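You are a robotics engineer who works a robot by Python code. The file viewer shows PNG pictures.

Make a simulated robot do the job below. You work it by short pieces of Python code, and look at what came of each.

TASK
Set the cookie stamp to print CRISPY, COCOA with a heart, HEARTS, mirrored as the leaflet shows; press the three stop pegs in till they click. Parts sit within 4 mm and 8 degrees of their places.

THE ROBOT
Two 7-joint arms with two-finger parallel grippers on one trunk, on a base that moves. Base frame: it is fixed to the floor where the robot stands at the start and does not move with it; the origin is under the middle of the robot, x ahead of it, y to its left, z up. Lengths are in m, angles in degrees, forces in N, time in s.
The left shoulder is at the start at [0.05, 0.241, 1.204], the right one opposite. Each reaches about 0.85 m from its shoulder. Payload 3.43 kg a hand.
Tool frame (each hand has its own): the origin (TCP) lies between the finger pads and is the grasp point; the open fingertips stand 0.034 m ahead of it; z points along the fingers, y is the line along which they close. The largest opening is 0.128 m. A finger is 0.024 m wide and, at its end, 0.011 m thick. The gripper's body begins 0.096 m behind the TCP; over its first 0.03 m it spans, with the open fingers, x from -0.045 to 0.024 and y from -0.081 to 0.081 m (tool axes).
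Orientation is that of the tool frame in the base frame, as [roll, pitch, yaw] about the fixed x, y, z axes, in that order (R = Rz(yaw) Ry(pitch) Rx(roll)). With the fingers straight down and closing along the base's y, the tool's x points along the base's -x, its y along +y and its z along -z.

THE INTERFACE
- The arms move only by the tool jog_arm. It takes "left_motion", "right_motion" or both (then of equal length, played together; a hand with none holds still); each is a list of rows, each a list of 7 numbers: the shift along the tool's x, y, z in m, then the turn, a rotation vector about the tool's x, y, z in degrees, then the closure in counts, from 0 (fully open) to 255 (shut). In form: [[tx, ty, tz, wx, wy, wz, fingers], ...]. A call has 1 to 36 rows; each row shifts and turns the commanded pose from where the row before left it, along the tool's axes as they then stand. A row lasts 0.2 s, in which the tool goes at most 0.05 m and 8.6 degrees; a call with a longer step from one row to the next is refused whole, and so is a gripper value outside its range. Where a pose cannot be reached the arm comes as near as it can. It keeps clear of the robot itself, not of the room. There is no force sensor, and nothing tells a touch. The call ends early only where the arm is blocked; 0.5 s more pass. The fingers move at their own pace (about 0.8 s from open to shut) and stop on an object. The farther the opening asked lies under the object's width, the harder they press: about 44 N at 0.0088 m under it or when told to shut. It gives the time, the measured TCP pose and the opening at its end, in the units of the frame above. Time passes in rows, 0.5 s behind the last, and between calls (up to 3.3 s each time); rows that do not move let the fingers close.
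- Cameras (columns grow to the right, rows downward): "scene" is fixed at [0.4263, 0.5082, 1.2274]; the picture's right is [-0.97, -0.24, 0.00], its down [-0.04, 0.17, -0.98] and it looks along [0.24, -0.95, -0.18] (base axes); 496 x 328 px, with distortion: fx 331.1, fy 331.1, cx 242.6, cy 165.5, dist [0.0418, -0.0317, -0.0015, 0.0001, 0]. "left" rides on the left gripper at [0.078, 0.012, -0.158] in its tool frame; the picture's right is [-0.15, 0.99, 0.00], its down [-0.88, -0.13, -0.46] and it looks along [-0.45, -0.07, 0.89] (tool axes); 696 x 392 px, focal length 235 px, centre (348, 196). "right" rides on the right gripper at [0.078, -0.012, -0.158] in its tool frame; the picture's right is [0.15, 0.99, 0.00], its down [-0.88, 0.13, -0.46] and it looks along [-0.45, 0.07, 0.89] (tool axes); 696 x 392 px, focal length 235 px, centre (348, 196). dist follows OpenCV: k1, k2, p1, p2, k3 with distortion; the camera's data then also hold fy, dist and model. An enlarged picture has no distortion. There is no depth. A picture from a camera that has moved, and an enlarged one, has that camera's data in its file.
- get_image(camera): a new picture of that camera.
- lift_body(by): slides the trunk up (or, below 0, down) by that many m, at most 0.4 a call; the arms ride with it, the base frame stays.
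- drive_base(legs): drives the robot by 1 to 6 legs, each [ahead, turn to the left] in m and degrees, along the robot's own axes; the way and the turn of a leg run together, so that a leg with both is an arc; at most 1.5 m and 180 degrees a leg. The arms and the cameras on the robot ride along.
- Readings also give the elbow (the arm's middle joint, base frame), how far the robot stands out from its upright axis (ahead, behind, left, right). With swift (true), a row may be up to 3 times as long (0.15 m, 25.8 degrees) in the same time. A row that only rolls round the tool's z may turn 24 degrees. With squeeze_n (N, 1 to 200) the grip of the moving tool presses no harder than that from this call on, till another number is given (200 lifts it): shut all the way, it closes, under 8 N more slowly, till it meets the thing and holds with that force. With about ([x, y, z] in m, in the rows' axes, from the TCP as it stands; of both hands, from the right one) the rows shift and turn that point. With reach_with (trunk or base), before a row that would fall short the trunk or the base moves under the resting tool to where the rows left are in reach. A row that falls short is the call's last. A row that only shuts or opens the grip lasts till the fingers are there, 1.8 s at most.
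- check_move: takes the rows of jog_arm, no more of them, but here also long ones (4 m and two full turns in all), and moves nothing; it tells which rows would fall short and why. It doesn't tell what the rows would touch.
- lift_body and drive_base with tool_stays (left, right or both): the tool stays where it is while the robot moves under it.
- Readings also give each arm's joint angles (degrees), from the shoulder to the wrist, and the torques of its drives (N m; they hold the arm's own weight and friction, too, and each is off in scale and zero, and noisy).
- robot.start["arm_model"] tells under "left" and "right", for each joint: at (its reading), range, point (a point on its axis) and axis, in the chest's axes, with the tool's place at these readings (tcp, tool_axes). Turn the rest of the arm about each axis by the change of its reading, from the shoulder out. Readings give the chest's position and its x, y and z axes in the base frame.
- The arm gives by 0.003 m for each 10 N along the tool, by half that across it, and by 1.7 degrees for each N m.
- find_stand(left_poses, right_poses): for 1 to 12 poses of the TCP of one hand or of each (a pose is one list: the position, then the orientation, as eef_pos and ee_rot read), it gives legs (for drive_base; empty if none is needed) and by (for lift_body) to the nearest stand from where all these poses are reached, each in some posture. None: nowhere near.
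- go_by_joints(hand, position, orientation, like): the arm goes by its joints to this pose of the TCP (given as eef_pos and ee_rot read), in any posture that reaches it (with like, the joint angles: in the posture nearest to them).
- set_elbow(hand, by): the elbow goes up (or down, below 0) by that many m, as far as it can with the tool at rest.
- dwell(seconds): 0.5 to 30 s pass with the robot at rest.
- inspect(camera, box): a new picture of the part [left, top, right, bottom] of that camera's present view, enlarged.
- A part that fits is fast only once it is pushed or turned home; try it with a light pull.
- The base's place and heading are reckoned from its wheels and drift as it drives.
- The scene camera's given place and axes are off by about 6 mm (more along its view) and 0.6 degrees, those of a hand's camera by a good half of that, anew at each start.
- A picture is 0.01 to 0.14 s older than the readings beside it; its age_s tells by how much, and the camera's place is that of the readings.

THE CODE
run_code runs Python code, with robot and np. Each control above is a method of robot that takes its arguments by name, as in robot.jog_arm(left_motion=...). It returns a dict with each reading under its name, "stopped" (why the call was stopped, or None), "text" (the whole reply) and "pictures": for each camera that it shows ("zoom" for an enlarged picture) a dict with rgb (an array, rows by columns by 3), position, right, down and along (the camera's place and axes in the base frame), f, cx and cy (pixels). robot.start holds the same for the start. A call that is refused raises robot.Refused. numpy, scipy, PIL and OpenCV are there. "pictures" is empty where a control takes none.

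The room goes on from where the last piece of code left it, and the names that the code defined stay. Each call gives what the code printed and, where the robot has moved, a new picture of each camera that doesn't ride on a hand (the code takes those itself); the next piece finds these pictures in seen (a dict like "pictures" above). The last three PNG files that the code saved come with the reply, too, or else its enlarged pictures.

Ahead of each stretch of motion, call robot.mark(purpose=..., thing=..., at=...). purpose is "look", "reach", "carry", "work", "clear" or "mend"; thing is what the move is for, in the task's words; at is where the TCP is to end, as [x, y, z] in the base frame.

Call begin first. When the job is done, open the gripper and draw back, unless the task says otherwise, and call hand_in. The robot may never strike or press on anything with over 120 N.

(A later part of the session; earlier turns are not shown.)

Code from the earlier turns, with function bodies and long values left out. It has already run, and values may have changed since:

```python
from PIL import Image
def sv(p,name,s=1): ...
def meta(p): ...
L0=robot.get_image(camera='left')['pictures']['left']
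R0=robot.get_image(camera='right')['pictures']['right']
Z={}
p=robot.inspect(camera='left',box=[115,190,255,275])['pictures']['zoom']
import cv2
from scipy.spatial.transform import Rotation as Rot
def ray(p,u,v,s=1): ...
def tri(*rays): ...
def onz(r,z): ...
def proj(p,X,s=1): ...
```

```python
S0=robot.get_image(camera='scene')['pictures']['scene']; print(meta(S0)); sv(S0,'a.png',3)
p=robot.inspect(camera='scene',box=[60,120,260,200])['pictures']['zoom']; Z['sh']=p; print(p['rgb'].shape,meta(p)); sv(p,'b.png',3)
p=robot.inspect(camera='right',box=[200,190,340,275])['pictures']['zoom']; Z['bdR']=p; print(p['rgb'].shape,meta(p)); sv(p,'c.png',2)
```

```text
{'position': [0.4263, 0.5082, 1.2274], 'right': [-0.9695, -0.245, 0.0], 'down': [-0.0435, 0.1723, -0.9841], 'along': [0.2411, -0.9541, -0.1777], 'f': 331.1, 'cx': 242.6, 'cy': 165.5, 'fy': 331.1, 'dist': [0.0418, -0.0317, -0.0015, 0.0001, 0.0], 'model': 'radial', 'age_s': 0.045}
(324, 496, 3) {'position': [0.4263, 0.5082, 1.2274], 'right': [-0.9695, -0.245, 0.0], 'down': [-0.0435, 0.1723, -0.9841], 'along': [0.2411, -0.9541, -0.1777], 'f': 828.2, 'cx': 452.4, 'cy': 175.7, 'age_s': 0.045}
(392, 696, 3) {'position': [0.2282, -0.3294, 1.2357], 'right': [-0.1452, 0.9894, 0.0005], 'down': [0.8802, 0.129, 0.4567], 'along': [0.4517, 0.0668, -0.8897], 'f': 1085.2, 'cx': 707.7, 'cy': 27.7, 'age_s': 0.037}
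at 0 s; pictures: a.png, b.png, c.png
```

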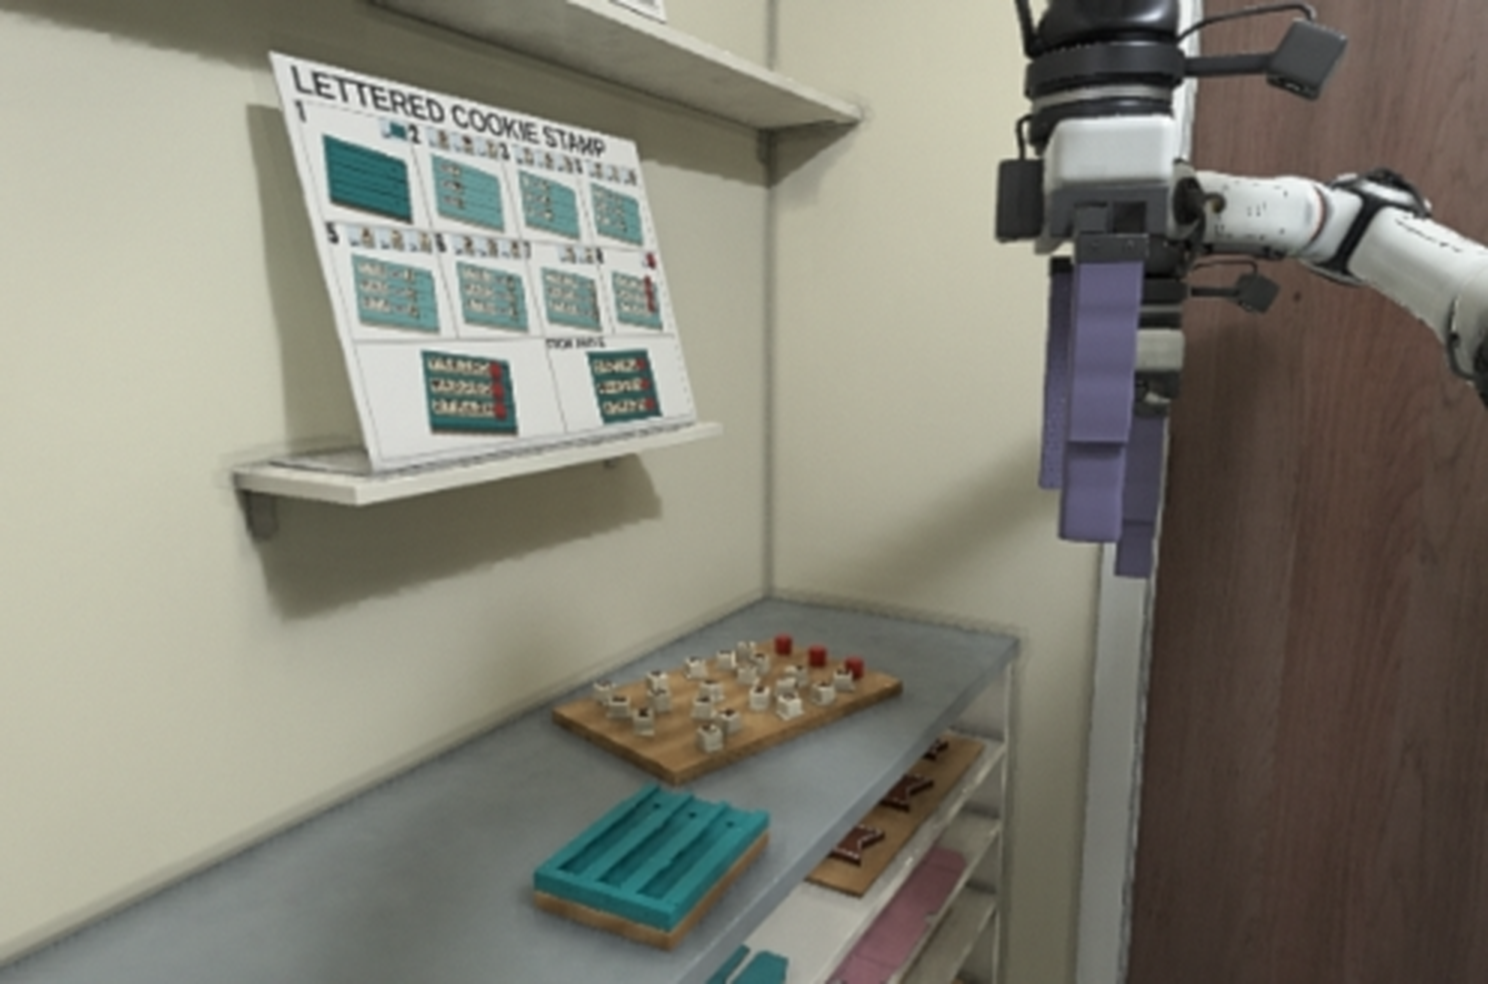

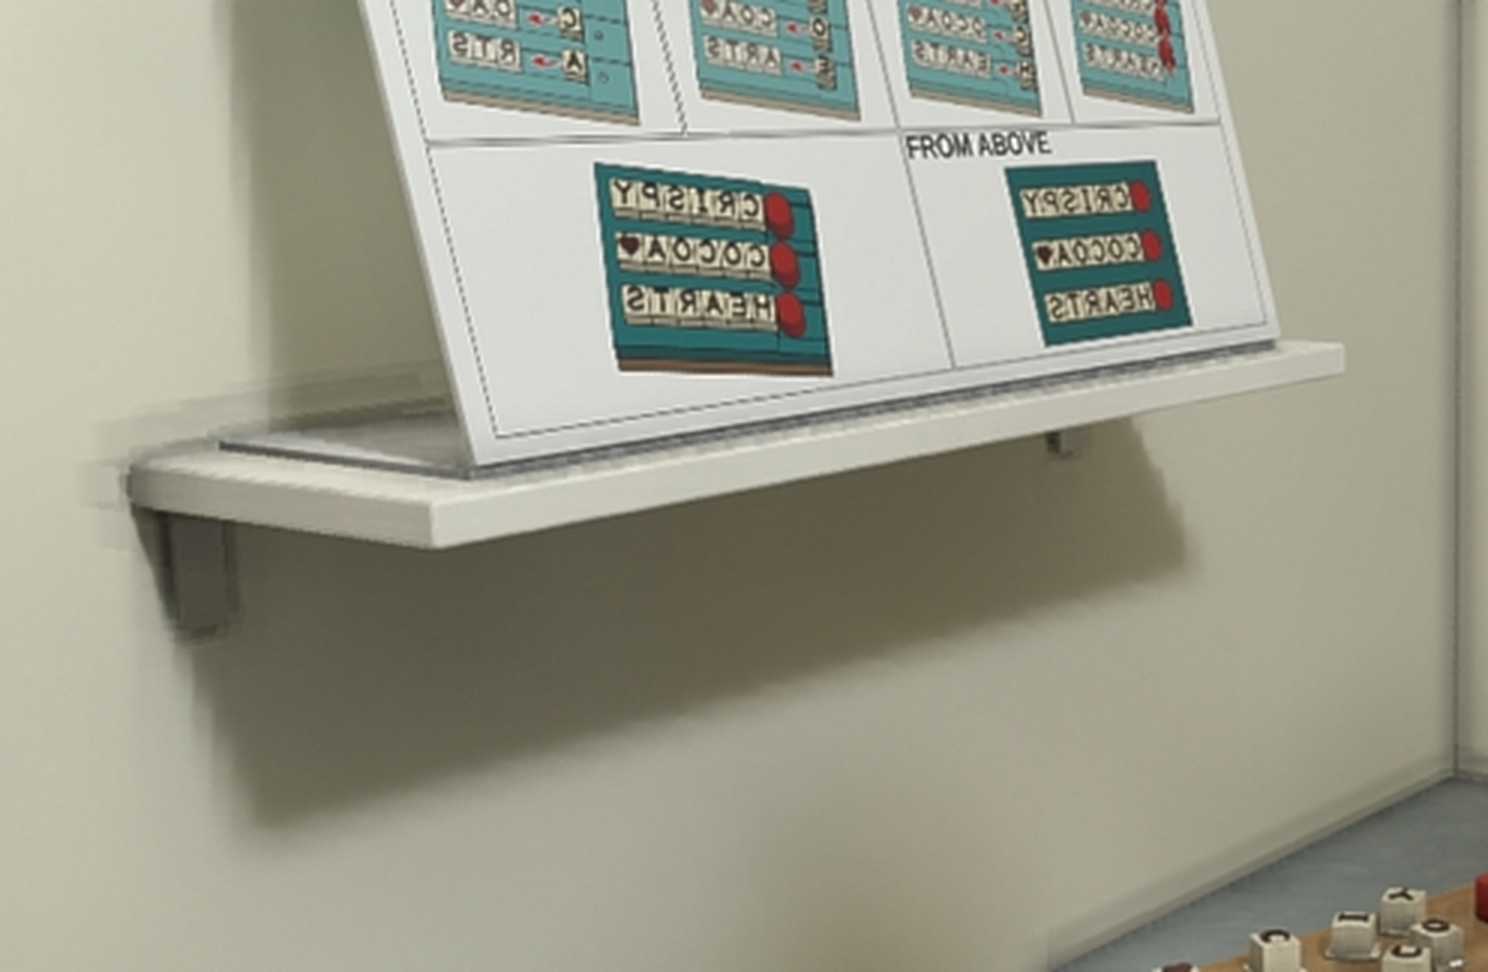

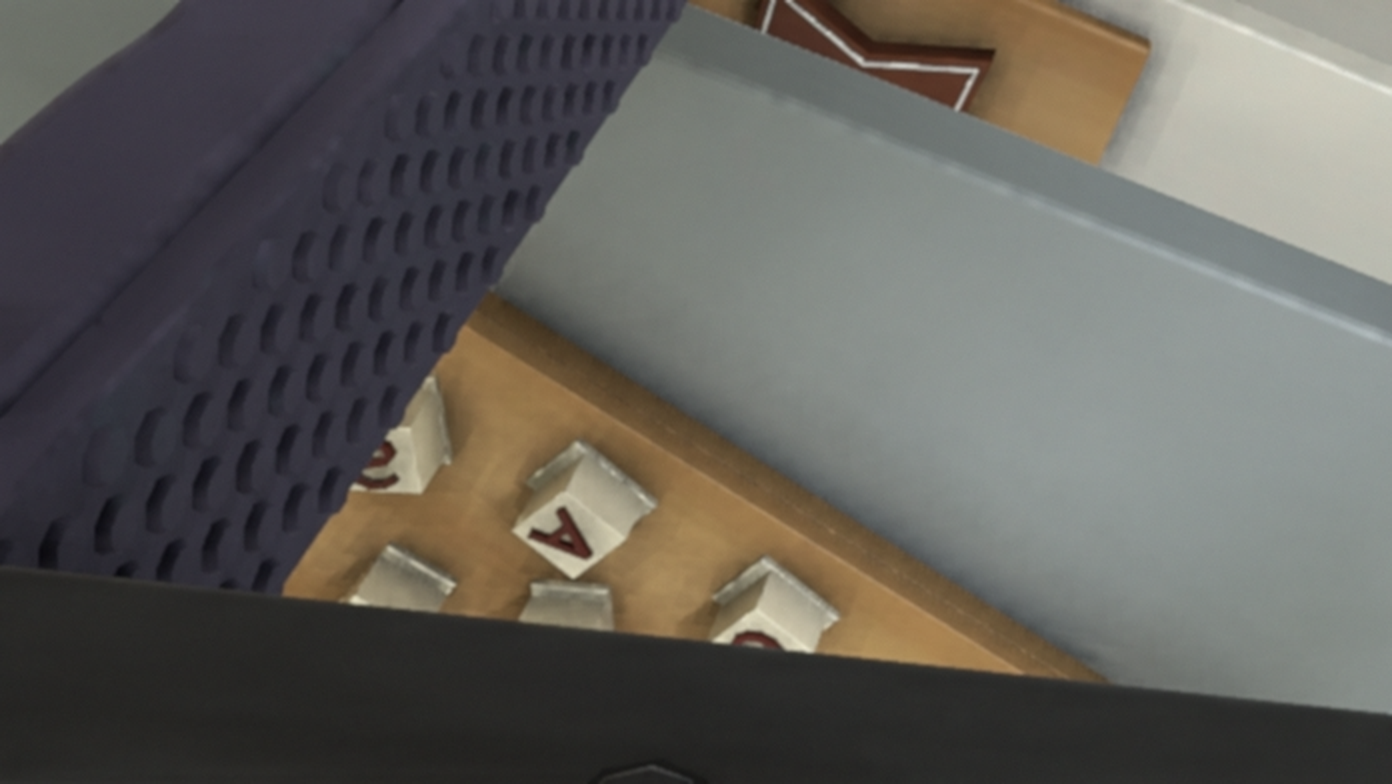

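```python
def sray(u,v,s=3):
    u=(u+0.5)/s-0.5; v=(v+0.5)/s-0.5
    K=np.array([[S0['f'],0,S0['cx']],[0,S0['fy'],S0['cy']],[0,0,1.]])
    x,y=cv2.undistortPoints(np.array([[[u,v]]],float),K,np.array(S0['dist']))[0,0]
    d=np.array(S0['along'])+np.array(S0['right'])*x+np.array(S0['down'])*y
    return np.array(S0['position']),d/np.linalg.norm(d)
print('front corner',tri(sray(1020,638),ray(R0,140,237,2)))
print('back corner',tri(sray(770,597),ray(R0,156,537,2),ray(L0,133,560,2)))
zt=0.812
for q in [(1020,638),(670,980),(770,597),(10,975),(400,775)]: print(q,onz(sray(*q),zt))
a=onz(sray(770,597),zt); b=onz(sray(10,975),zt)
t=(b-a)/np.linalg.norm(b-a); n=np.array([t[1],-t[0],0]); print('wall dir',t,n,np.degrees(np.arctan2(n[1],n[0])),'wall dist',a@n)
def onplane(r,n,c):
    o,d=r; return o+d*(c-o@n)/(d@n)
A=onplane(ray(Z['sh'],130,470,3),n,a@n); print('shelf back',A)
B=onz(ray(Z['sh'],434,505,3),A[2]); C=onz(ray(Z['sh'],1343,343,3),A[2]); print(B,C,B@n,C@n,B@t,C@t)
print('front edge',onz(sray(1020,638),zt)@n,onz(sray(670,980),zt)@n, 'side',a@t)
U=onplane(sray(760,130),n,a@n); print('upper shelf',U, onz(sray(860,120),U[2])@n)
for nm,X in [('hole far',[.6638,-.205,0]),('hole near',[.5988,-.1897,0]),('peg3',[.642,-.633,0]),('peg1',[.548,-.572,0])]: print(nm,np.array(X)@n,np.array(X)@t)
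for nm,q in [('H',(213,335)),('heart',(383,302)),('Y',(681,202)),('C',(558,483)),('E',(340,430))]:
    X=onz(ray(Z['f'],*q,2.5),0.841); print(nm,X,X@n,X@t)
```

```text
front corner (array([ 0.363 , -0.7918,  0.816 ]), [0.78, 0.78])
back corner (array([ 0.7157, -0.9017,  0.8192]), [4.22, 5.1, 8.17])
(1020, 638) [ 0.363  -0.8059  0.812 ]
(670, 980) [ 0.6026 -0.0367  0.812 ]
(770, 597) [ 0.7218 -0.9157  0.812 ]
(10, 975) [1.0136 0.0603 0.812 ]
(400, 775) [ 0.9308 -0.2516  0.812 ]
wall dir [0.2865 0.9581 0.    ] [ 0.9581 -0.2865  0.    ] -16.647447248886678 wall dist 0.9538798913863112
shelf back [ 0.9618 -0.1131  1.1126]
[ 0.8365 -0.0808  1.1126] [ 0.7016 -0.5538  1.1126] 0.8245953238701423 0.8308556985534516 0.16223229548793283 -0.32959999706166077
front edge 0.5786897497883869 0.5878746754178441 side -0.6705125217455861
upper shelf [ 0.7331 -0.878   1.4762] 0.8106768295418184
hole far 0.6947060466053724 -0.006240898167251717
hole near 0.6280473058676196 -0.01020350882905613
peg3 0.7964340180060938 -0.4225468671788598
peg1 0.6888985717023721 -0.39103293711199255
H [ 0.8025 -0.4411  0.841 ] 0.8952406669726576 -0.19269004501385273
heart [ 0.7587 -0.4834  0.841 ] 0.8653476634839331 -0.24578578406308785
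Y [ 0.686 -0.608  0.841] 0.8314088976329587 -0.3860333910148642
C [ 0.6632 -0.3549  0.841 ] 0.7370941834822182 -0.14999266212958542
E [ 0.737  -0.3766  0.841 ] 0.8139641251678061 -0.1496394292449575
at 0 s; pictures: none, as the robot has not moved
```

```python
p=robot.inspect(camera='scene',box=[320,0,496,200])['pictures']['zoom']; Z['hands']=p; print(p['rgb'].shape,meta(p)); sv(p,'a.png',3)
p=robot.inspect(camera='right',box=[360,0,696,130])['pictures']['zoom']; Z['wh']=p; print(p['rgb'].shape,meta(p)); sv(p,'b.png',2)
p=robot.inspect(camera='scene',box=[180,212,245,258])['pictures']['zoom']; Z['far']=p; print(p['rgb'].shape,meta(p)); sv(p,'c.png',3)
for q in [(850,110),(1030,138),(770,82)]:
    print([onz(ray(R0,*q,2),z) for z in (0,0.05,0.1)])
print([onz(ray(L0,590,55,2),z) for z in (0,0.05,0.1)])
for q in [(498,187),(700,275),(880,370)]: X=onz(ray(R0,*q,2),0); print(X,X@n,X@t)
for q in [(1090,380),(1305,415)]: X=onz(ray(L0,*q,2),0); print(X,X@n,X@t)
```

```text
(324, 496, 3) {'position': [0.4263, 0.5082, 1.2274], 'right': [-0.9695, -0.245, 0.0], 'down': [-0.0435, 0.1723, -0.9841], 'along': [0.2411, -0.9541, -0.1777], 'f': 542.4, 'cx': 84.9, 'cy': 267.8, 'age_s': 0.045}
(392, 696, 3) {'position': [0.2282, -0.3294, 1.2357], 'right': [-0.1452, 0.9894, 0.0005], 'down': [0.8802, 0.129, 0.4567], 'along': [0.4517, 0.0668, -0.8897], 'f': 487.4, 'cx': -24.9, 'cy': 406.0, 'age_s': 0.037}
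(324, 496, 3) {'position': [0.4263, 0.5082, 1.2274], 'right': [-0.9695, -0.245, 0.0], 'down': [-0.0435, 0.1723, -0.9841], 'along': [0.2411, -0.9541, -0.1777], 'f': 2342.7, 'cx': 460.4, 'cy': -328.9, 'age_s': 0.045}
[array([0.0965, 0.002 , 0.    ]), array([ 0.1018, -0.0114,  0.05  ]), array([ 0.1071, -0.0248,  0.1   ])]
[array([ 0.0899,  0.4299, -0.    ]), array([0.0955, 0.3991, 0.05  ]), array([0.1011, 0.3684, 0.1   ])]
[array([ 0.0708, -0.1881,  0.    ]), array([ 0.0771, -0.1938,  0.05  ]), array([ 0.0835, -0.1995,  0.1   ])]
[array([ 0.0629, -0.2109,  0.    ]), array([ 0.0716, -0.2028,  0.05  ]), array([ 0.0803, -0.1947,  0.1   ])]
[ 0.3741 -0.7909  0.    ] 0.5849663420996295 -0.6506140823597959
[ 0.5124 -0.2778  0.    ] 0.5704981114711132 -0.11931911477891527
[0.7068 0.2759 0.    ] 0.5981647978129562 0.4668477592360955
[1.108  1.1316 0.    ] 0.7373469108336702 1.4015971182259803
[1.3428 1.8539 0.    ] 0.7554258965983025 2.1608382610037844
at 0 s; pictures: a.png, b.png, c.png
```

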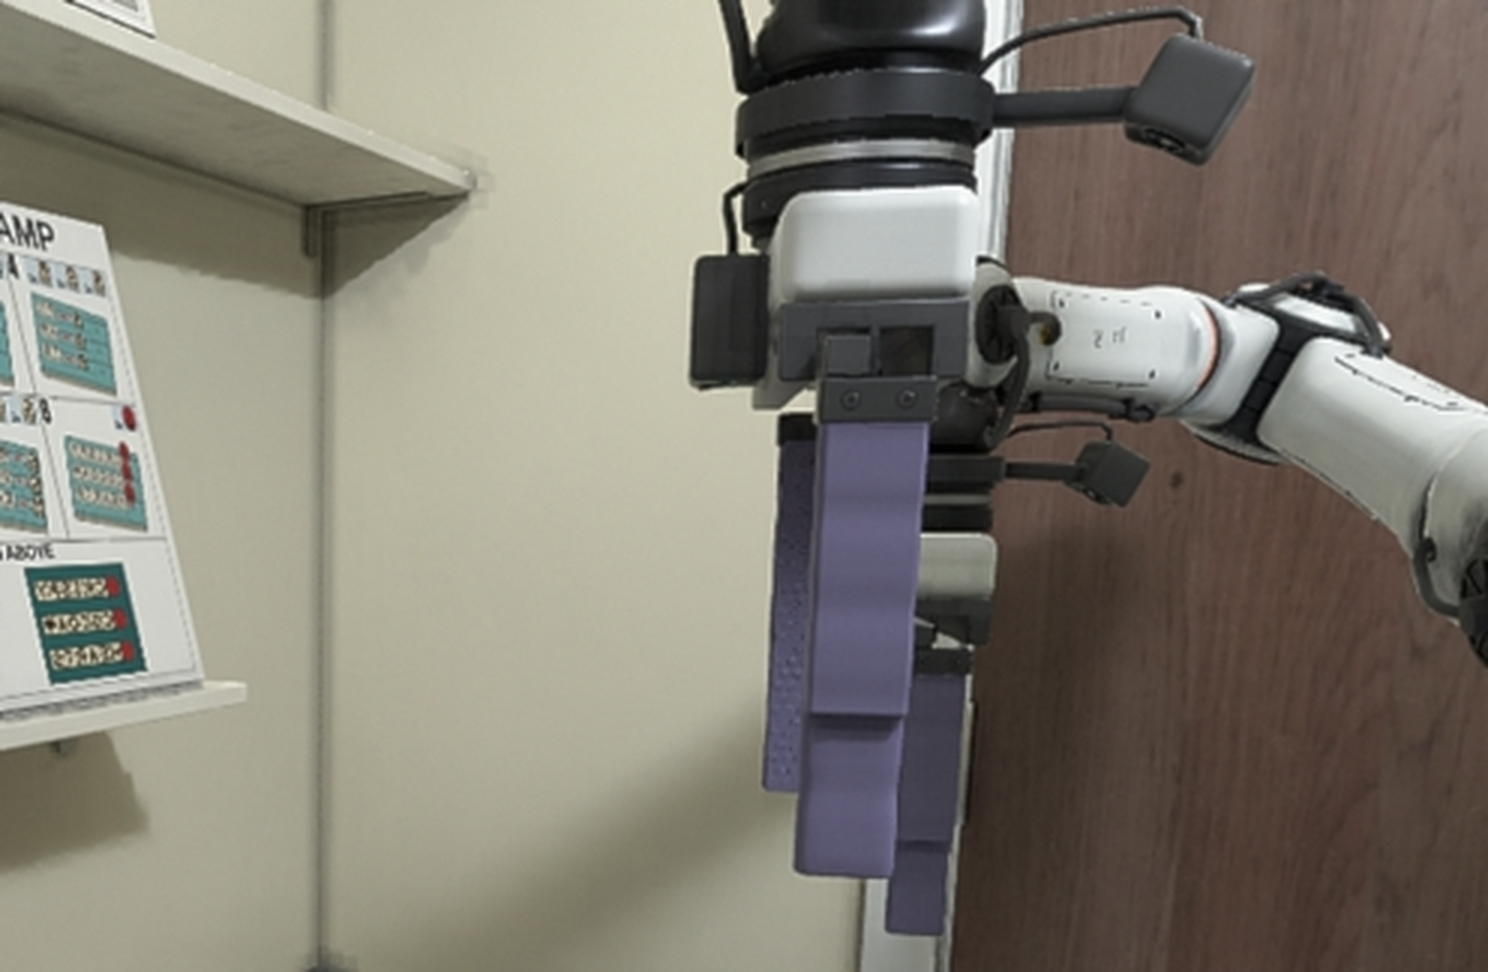

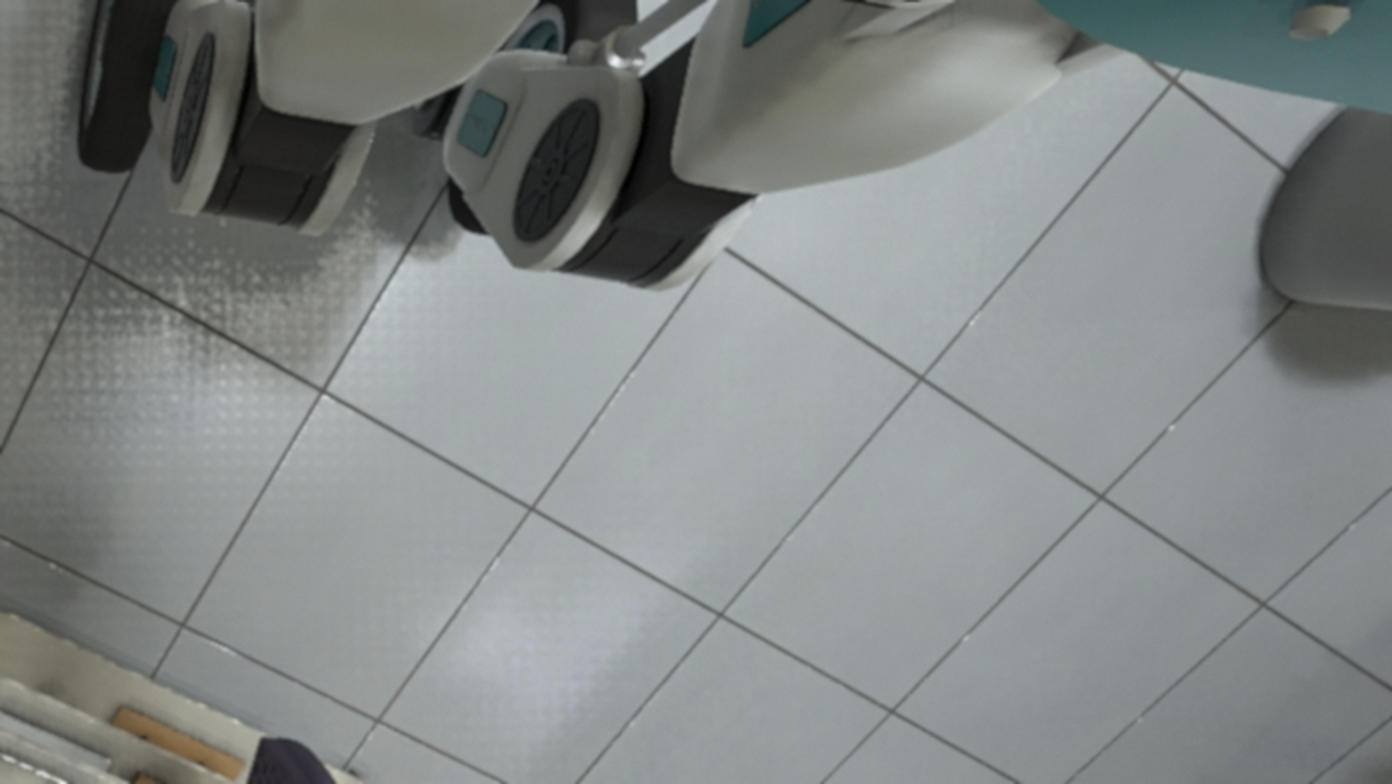

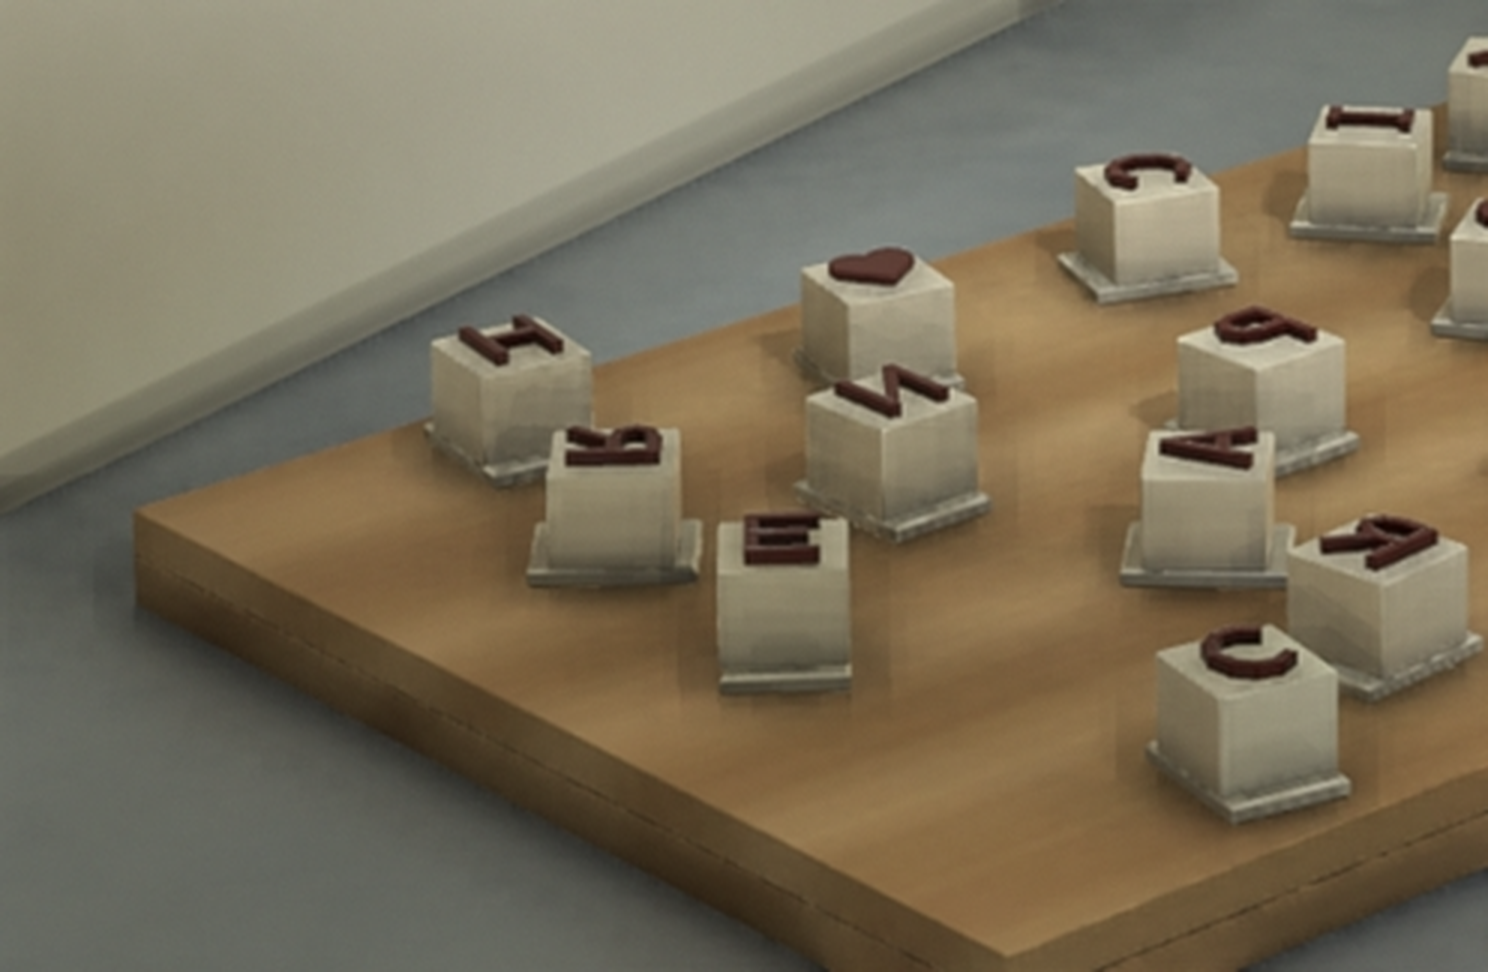

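```python
def topview(p,z,c,w,h,res=0.00025,ex=None,ey=None):
    # picture up = +ex , picture left = +ey
    ex=np.array([1,0,0.]) if ex is None else np.array(ex); ey=np.cross([0,0,1.],ex)
    W=int(round(w/res));H=int(round(h/res))
    jj,ii=np.meshgrid(np.arange(W),np.arange(H))
    X=np.array([c[0],c[1],z])[None,None,:]+(-(ii-H/2)*res)[...,None]*ex+(-(jj-W/2)*res)[...,None]*ey
    uv=proj(p,X.reshape(-1,3)).reshape(H,W,2).astype(np.float32)
    return cv2.remap(np.asarray(p['rgb']).astype(np.uint8),uv[...,0],uv[...,1],cv2.INTER_CUBIC)
zs=[robot.inspect(camera='scene',box=b)['pictures']['zoom'] for b in ([185,210,260,259],[225,203,300,252])]
c=np.array([0.67,-0.48])
ims=[topview(p,0.842,c,0.36,0.33,res=0.0003,ex=n) for p in zs]
m=(ims[0].sum(2)>0)[...,None]
im=np.where(m,ims[0],ims[1])
Image.fromarray(im).save('a.png')
sv(zs[1],'b.png',3)
```

```text
at 0 s; pictures: a.png, b.png
```

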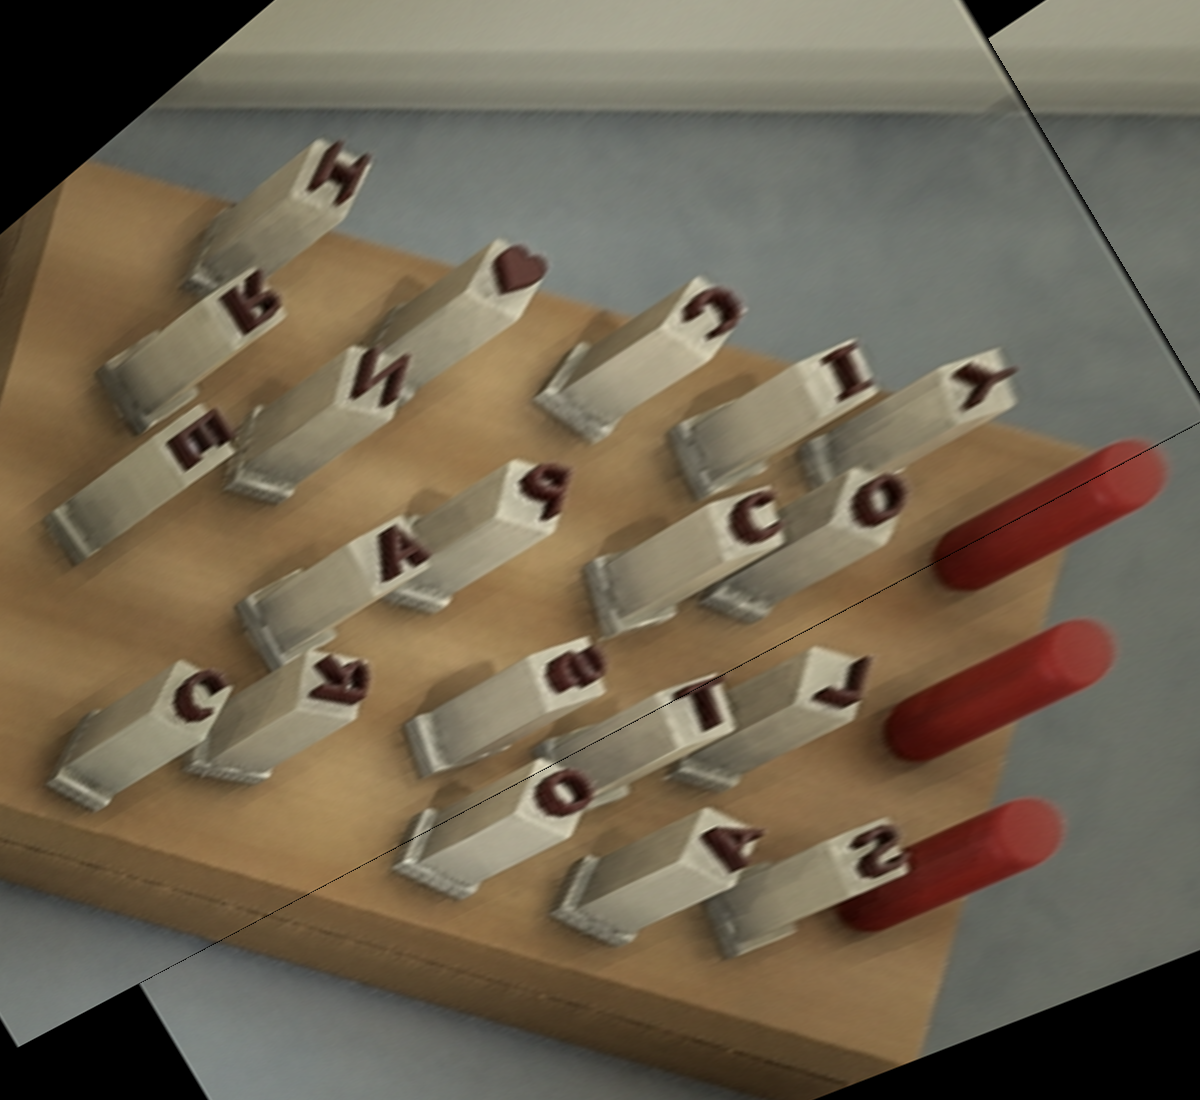

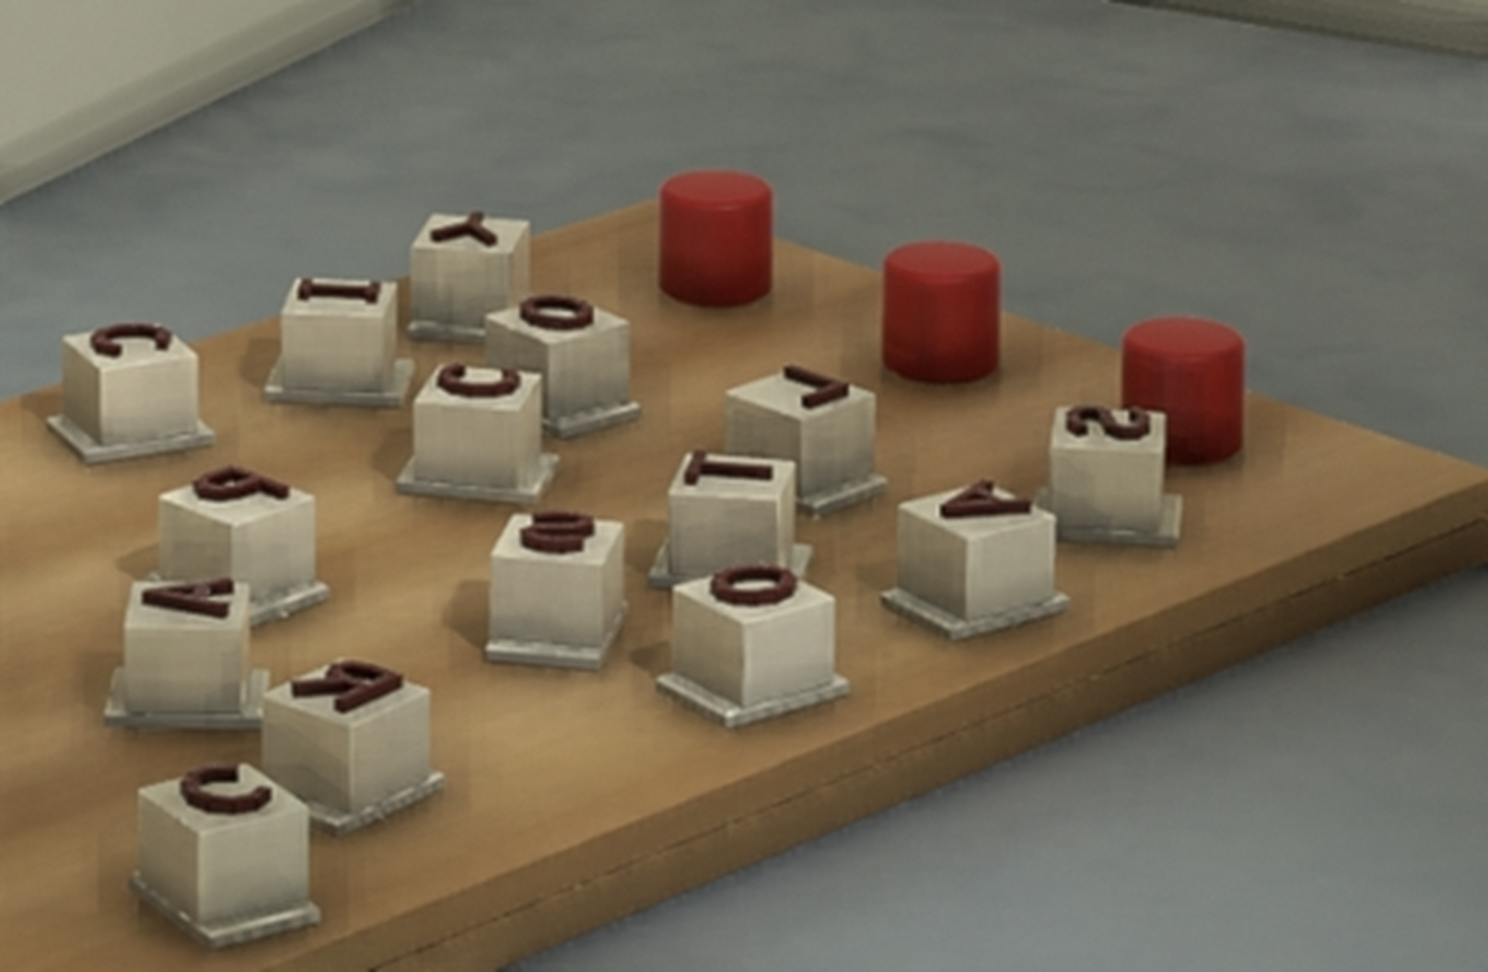

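```python
import time
def Rof(rpy): return Rot.from_euler('xyz',rpy,degrees=True).as_matrix()
def rpy(R): return Rot.from_matrix(R).as_euler('xyz',degrees=True)
def rv(v): return Rot.from_rotvec(np.radians(np.array(v,float))).as_matrix()
def Rdown(psi,tilt=0):
    # tool x heads psi (deg, base frame); tilt>0 leans the wrist toward tool +x
    c,s=np.cos(np.radians(psi)),np.sin(np.radians(psi))
    R=np.array([[c,s,0],[s,-c,0],[0,0,-1.]])
    return R@rv([0,-tilt,0])
print(Rdown(180),Rdown(0,20)[:,2])
last=dict(robot.start)
def pose(h='right',r=None):
    r=r or last
    return np.array(r[h+'_eef_pos'],float),Rof(r[h+'_ee_rot'])
def rows_from(p0,R0_,poses,grips):
    rows=[];p,R=p0,R0_
    for (q,Q),g in zip(poses,grips):
        rows.append([*map(float,R.T@(q-p)),*map(float,np.degrees(Rot.from_matrix(R.T@Q).as_rotvec())),float(g)])
        p,R=q,Q
    return rows
def ease(N):
    u=np.linspace(0,1,N+1)[1:]; a=0.25
    v=np.where(u<a,u*u/(2*a),np.where(u>1-a,(1-a)-(1-u)**2/(2*a),u-a/2))
    return v/(1-a)
def line(p0,Ra,p1,Rb,N):
    w=Rot.from_matrix(Ra.T@Rb).as_rotvec()
    return [(p0+(p1-p0)*s,Ra@Rot.from_rotvec(w*s).as_matrix()) for s in ease(N)]
pl,Rl=pose('left')
tgt=np.array([0.35,0.25,1.31]); Rt=Rdown(180,15)
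rowsL=rows_from(pl,Rl,line(pl,Rl,tgt,Rt,9),[0]*9)
print(np.array(rowsL))
print(robot.check_move(left_motion=rowsL)['text'])
```

```text
[[-1.  0.  0.]
 [ 0.  1.  0.]
 [ 0.  0. -1.]] [-0.342   0.     -0.9397]
[[ 0.0008  0.0085 -0.0046  0.0033 -0.4938 -0.0004  0.    ]
 [ 0.0021  0.0256 -0.0138  0.0098 -1.4815 -0.0013  0.    ]
 [ 0.0026  0.0379 -0.0205  0.0145 -2.1914 -0.0019  0.    ]
 [ 0.0019  0.0384 -0.0209  0.0147 -2.2222 -0.0019  0.    ]
 [ 0.0011  0.0384 -0.021   0.0147 -2.2222 -0.0019  0.    ]
 [ 0.0002  0.0384 -0.021   0.0147 -2.2222 -0.0019  0.    ]
 [-0.0006  0.0378 -0.0207  0.0145 -2.1914 -0.0019  0.    ]
 [-0.0009  0.0256 -0.014   0.0098 -1.4815 -0.0013  0.    ]
 [-0.0004  0.0085 -0.0047  0.0033 -0.4938 -0.0004  0.    ]]
every row is in reach
at 0 s; pictures: scene
```

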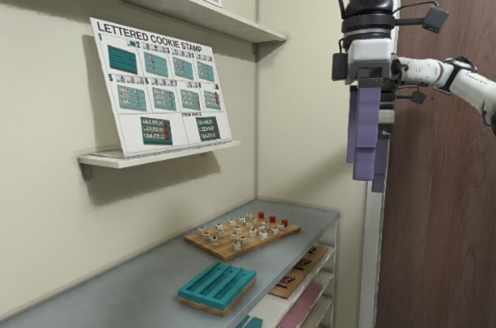

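```python
def show(r,keys=('t','right_eef_pos','right_ee_rot','right_finger_gap','right_joint angles','right_elbow','robot x, y, heading','chest position')):
    print('stopped:',r['stopped'],{k:r.get(k) for k in keys})
robot.mark(purpose='clear',thing='left hand out of the way of the cookie stamp',at=tgt.tolist())
last=robot.jog_arm(left_motion=rowsL); print(last['text'])
```

```text
t: 2.2
left_eef_pos: [0.3503, 0.2512, 1.3121]
left_ee_rot: [-179.9, 14.7, -179.9]
left_finger_gap: 0.1279
left_joint angles: [147.9, 51.4, -94.5, 102.3, 124.1, -111.9, 56.6]
left_joint torques: [5.64, -5.07, 5.31, -4.44, -0.44, 0.07, 0.25]
left_elbow: [0.1654, 0.4703, 1.3817]
right_eef_pos: [0.304, -0.3179, 1.0777]
right_ee_rot: [-180.0, 0.1, 179.9]
right_finger_gap: 0.128
right_joint angles: [-13.4, 109.0, 30.9, 131.2, -65.2, 89.7, -131.4]
right_joint torques: [7.44, 9.6, 6.13, -1.81, 0.06, 0.08, 0.01]
right_elbow: [0.0907, -0.532, 1.3061]
left joints allow a turn about the tool's z of: [230.0, -120.0]
trunk travel left (down, up): [-0.375, 0.026]
robot x, y, heading: [-0.0001, 0.0009, 0.1]
stands out: [0.371, 0.28, 0.535, 0.602]
chest position: [0.0, -0.0003, 1.2048]
chest axes: [[1.0, 0.0, 0.0], [0.0, 1.0, 0.0], [0.0, 0.0, 1.0]]
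at 2 s; pictures: scene
```

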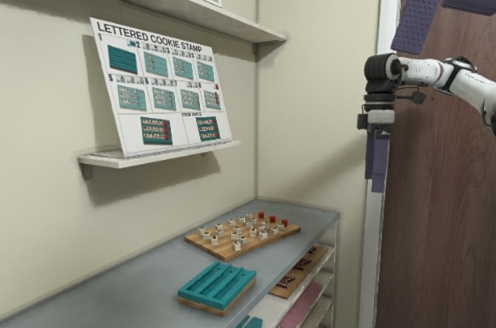

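```python
p=robot.inspect(camera='scene',box=[335,40,455,135])['pictures']['zoom']; Z['wrist']=p; print(meta(p)); sv(p,'a.png',3)
W=np.array([0.304,-0.318,1.0777+0.236]); print(proj(p,W,3), 'px/mm',3*p['f']/((W-p['position'])@p['along'])/1000)
Lp=robot.get_image(camera='left')['pictures']['left']; sv(Lp,'b.png',2)
```

```text
{'position': [0.4263, 0.5082, 1.2274], 'right': [-0.9695, -0.245, 0.0], 'down': [-0.0435, 0.1723, -0.9841], 'along': [0.2411, -0.9541, -0.1777], 'f': 1137.5, 'cx': -269.9, 'cy': 427.0, 'age_s': 0.04}
[[664.656  263.1824]] px/mm 4.590053541612678
at 2 s; pictures: a.png, b.png
```

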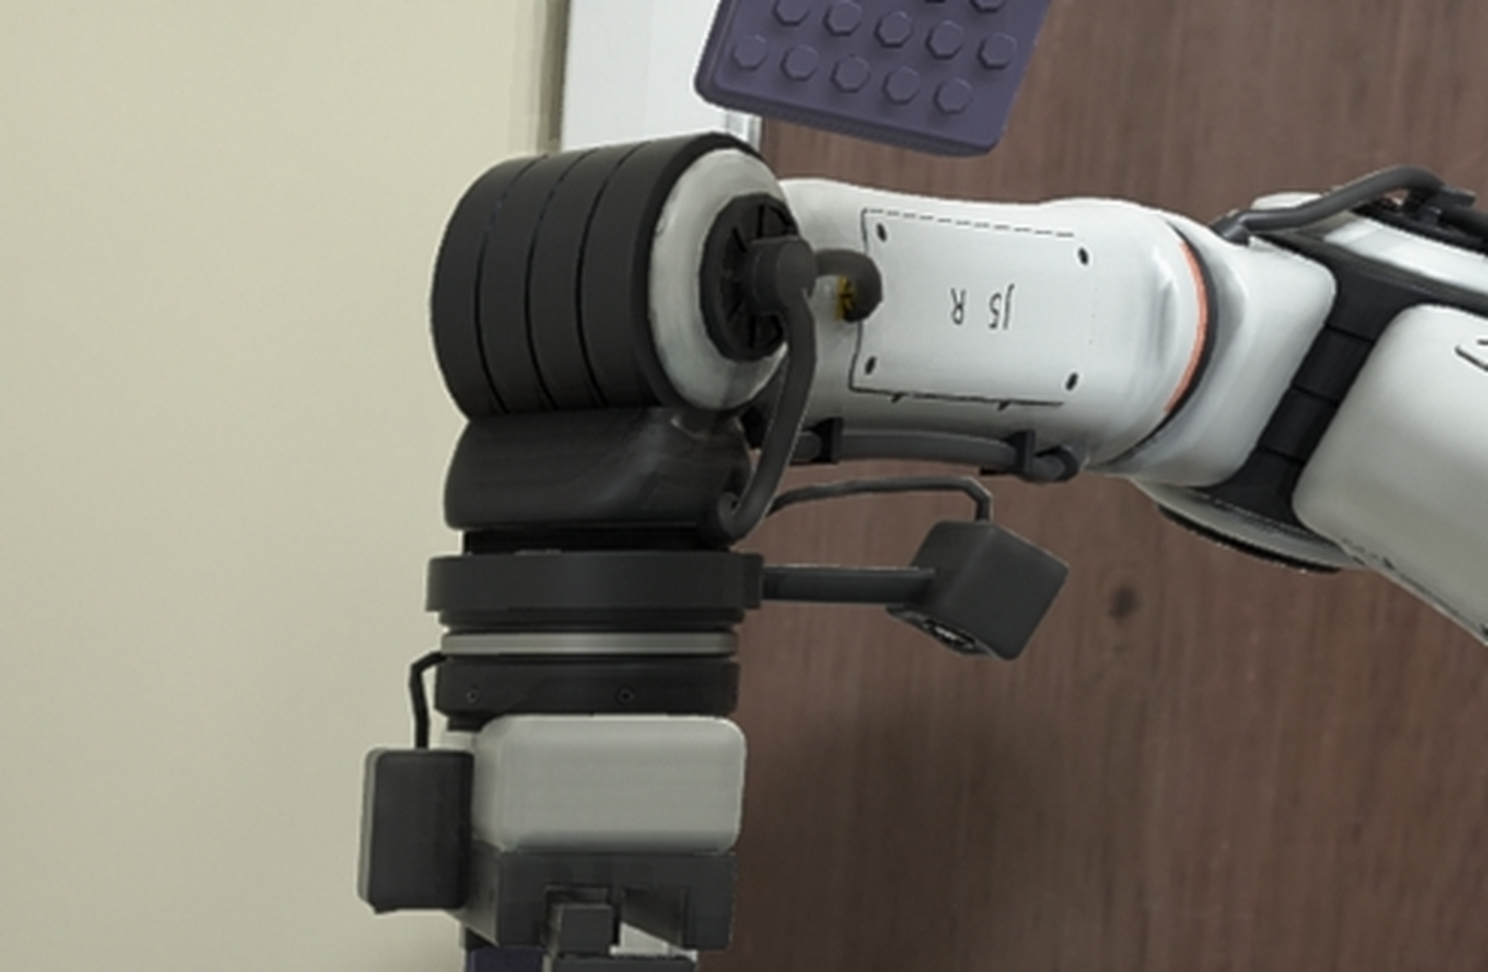

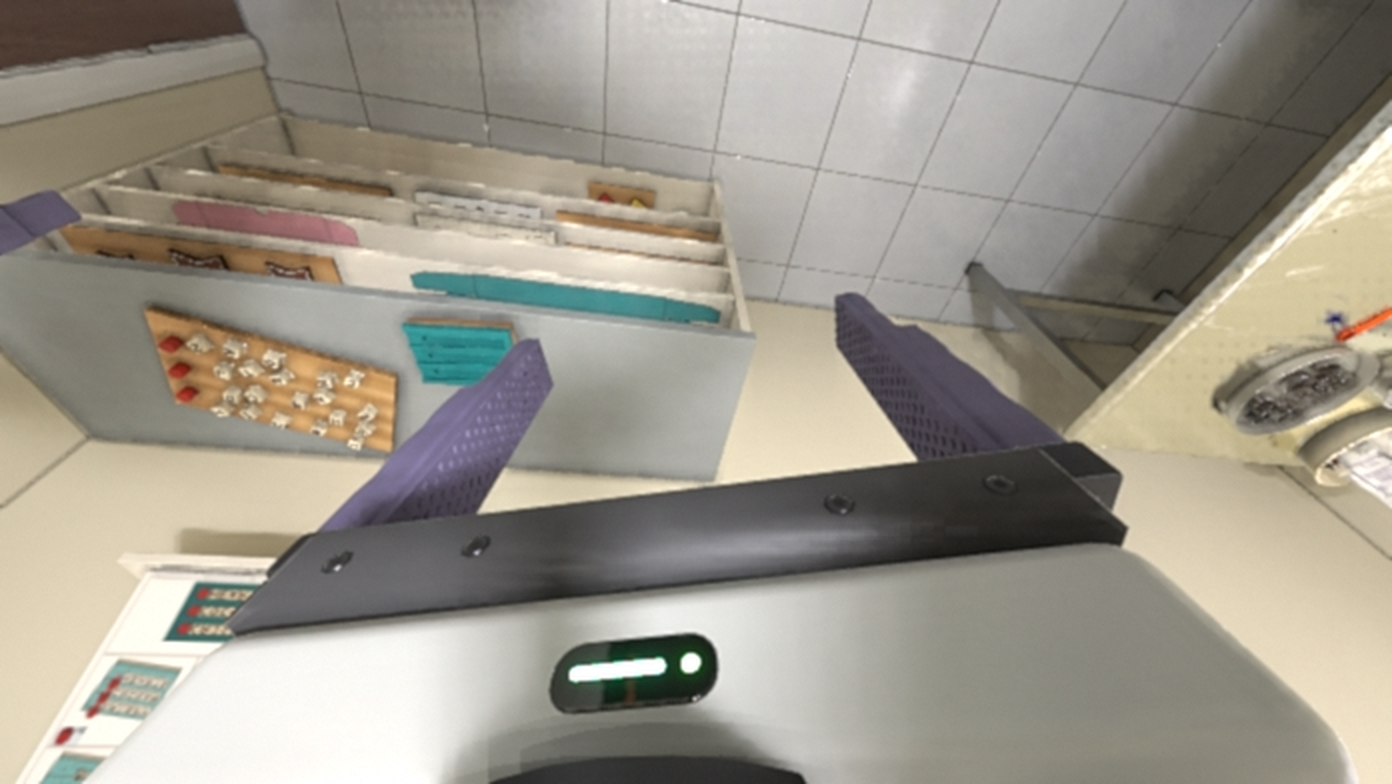

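```python
p=robot.inspect(camera='left',box=[68,148,208,232])['pictures']['zoom']; Z['bdL2']=p; sv(p,'a.png',2)
p=robot.inspect(camera='left',box=[20,205,160,300])['pictures']['zoom']; Z['shL']=p; sv(p,'b.png',2)
Image.fromarray(topview(Z['bdL2'],0.842,c,0.36,0.33,res=0.0003,ex=n)).save('c.png')
```

```text
at 2 s; pictures: a.png, b.png, c.png
```

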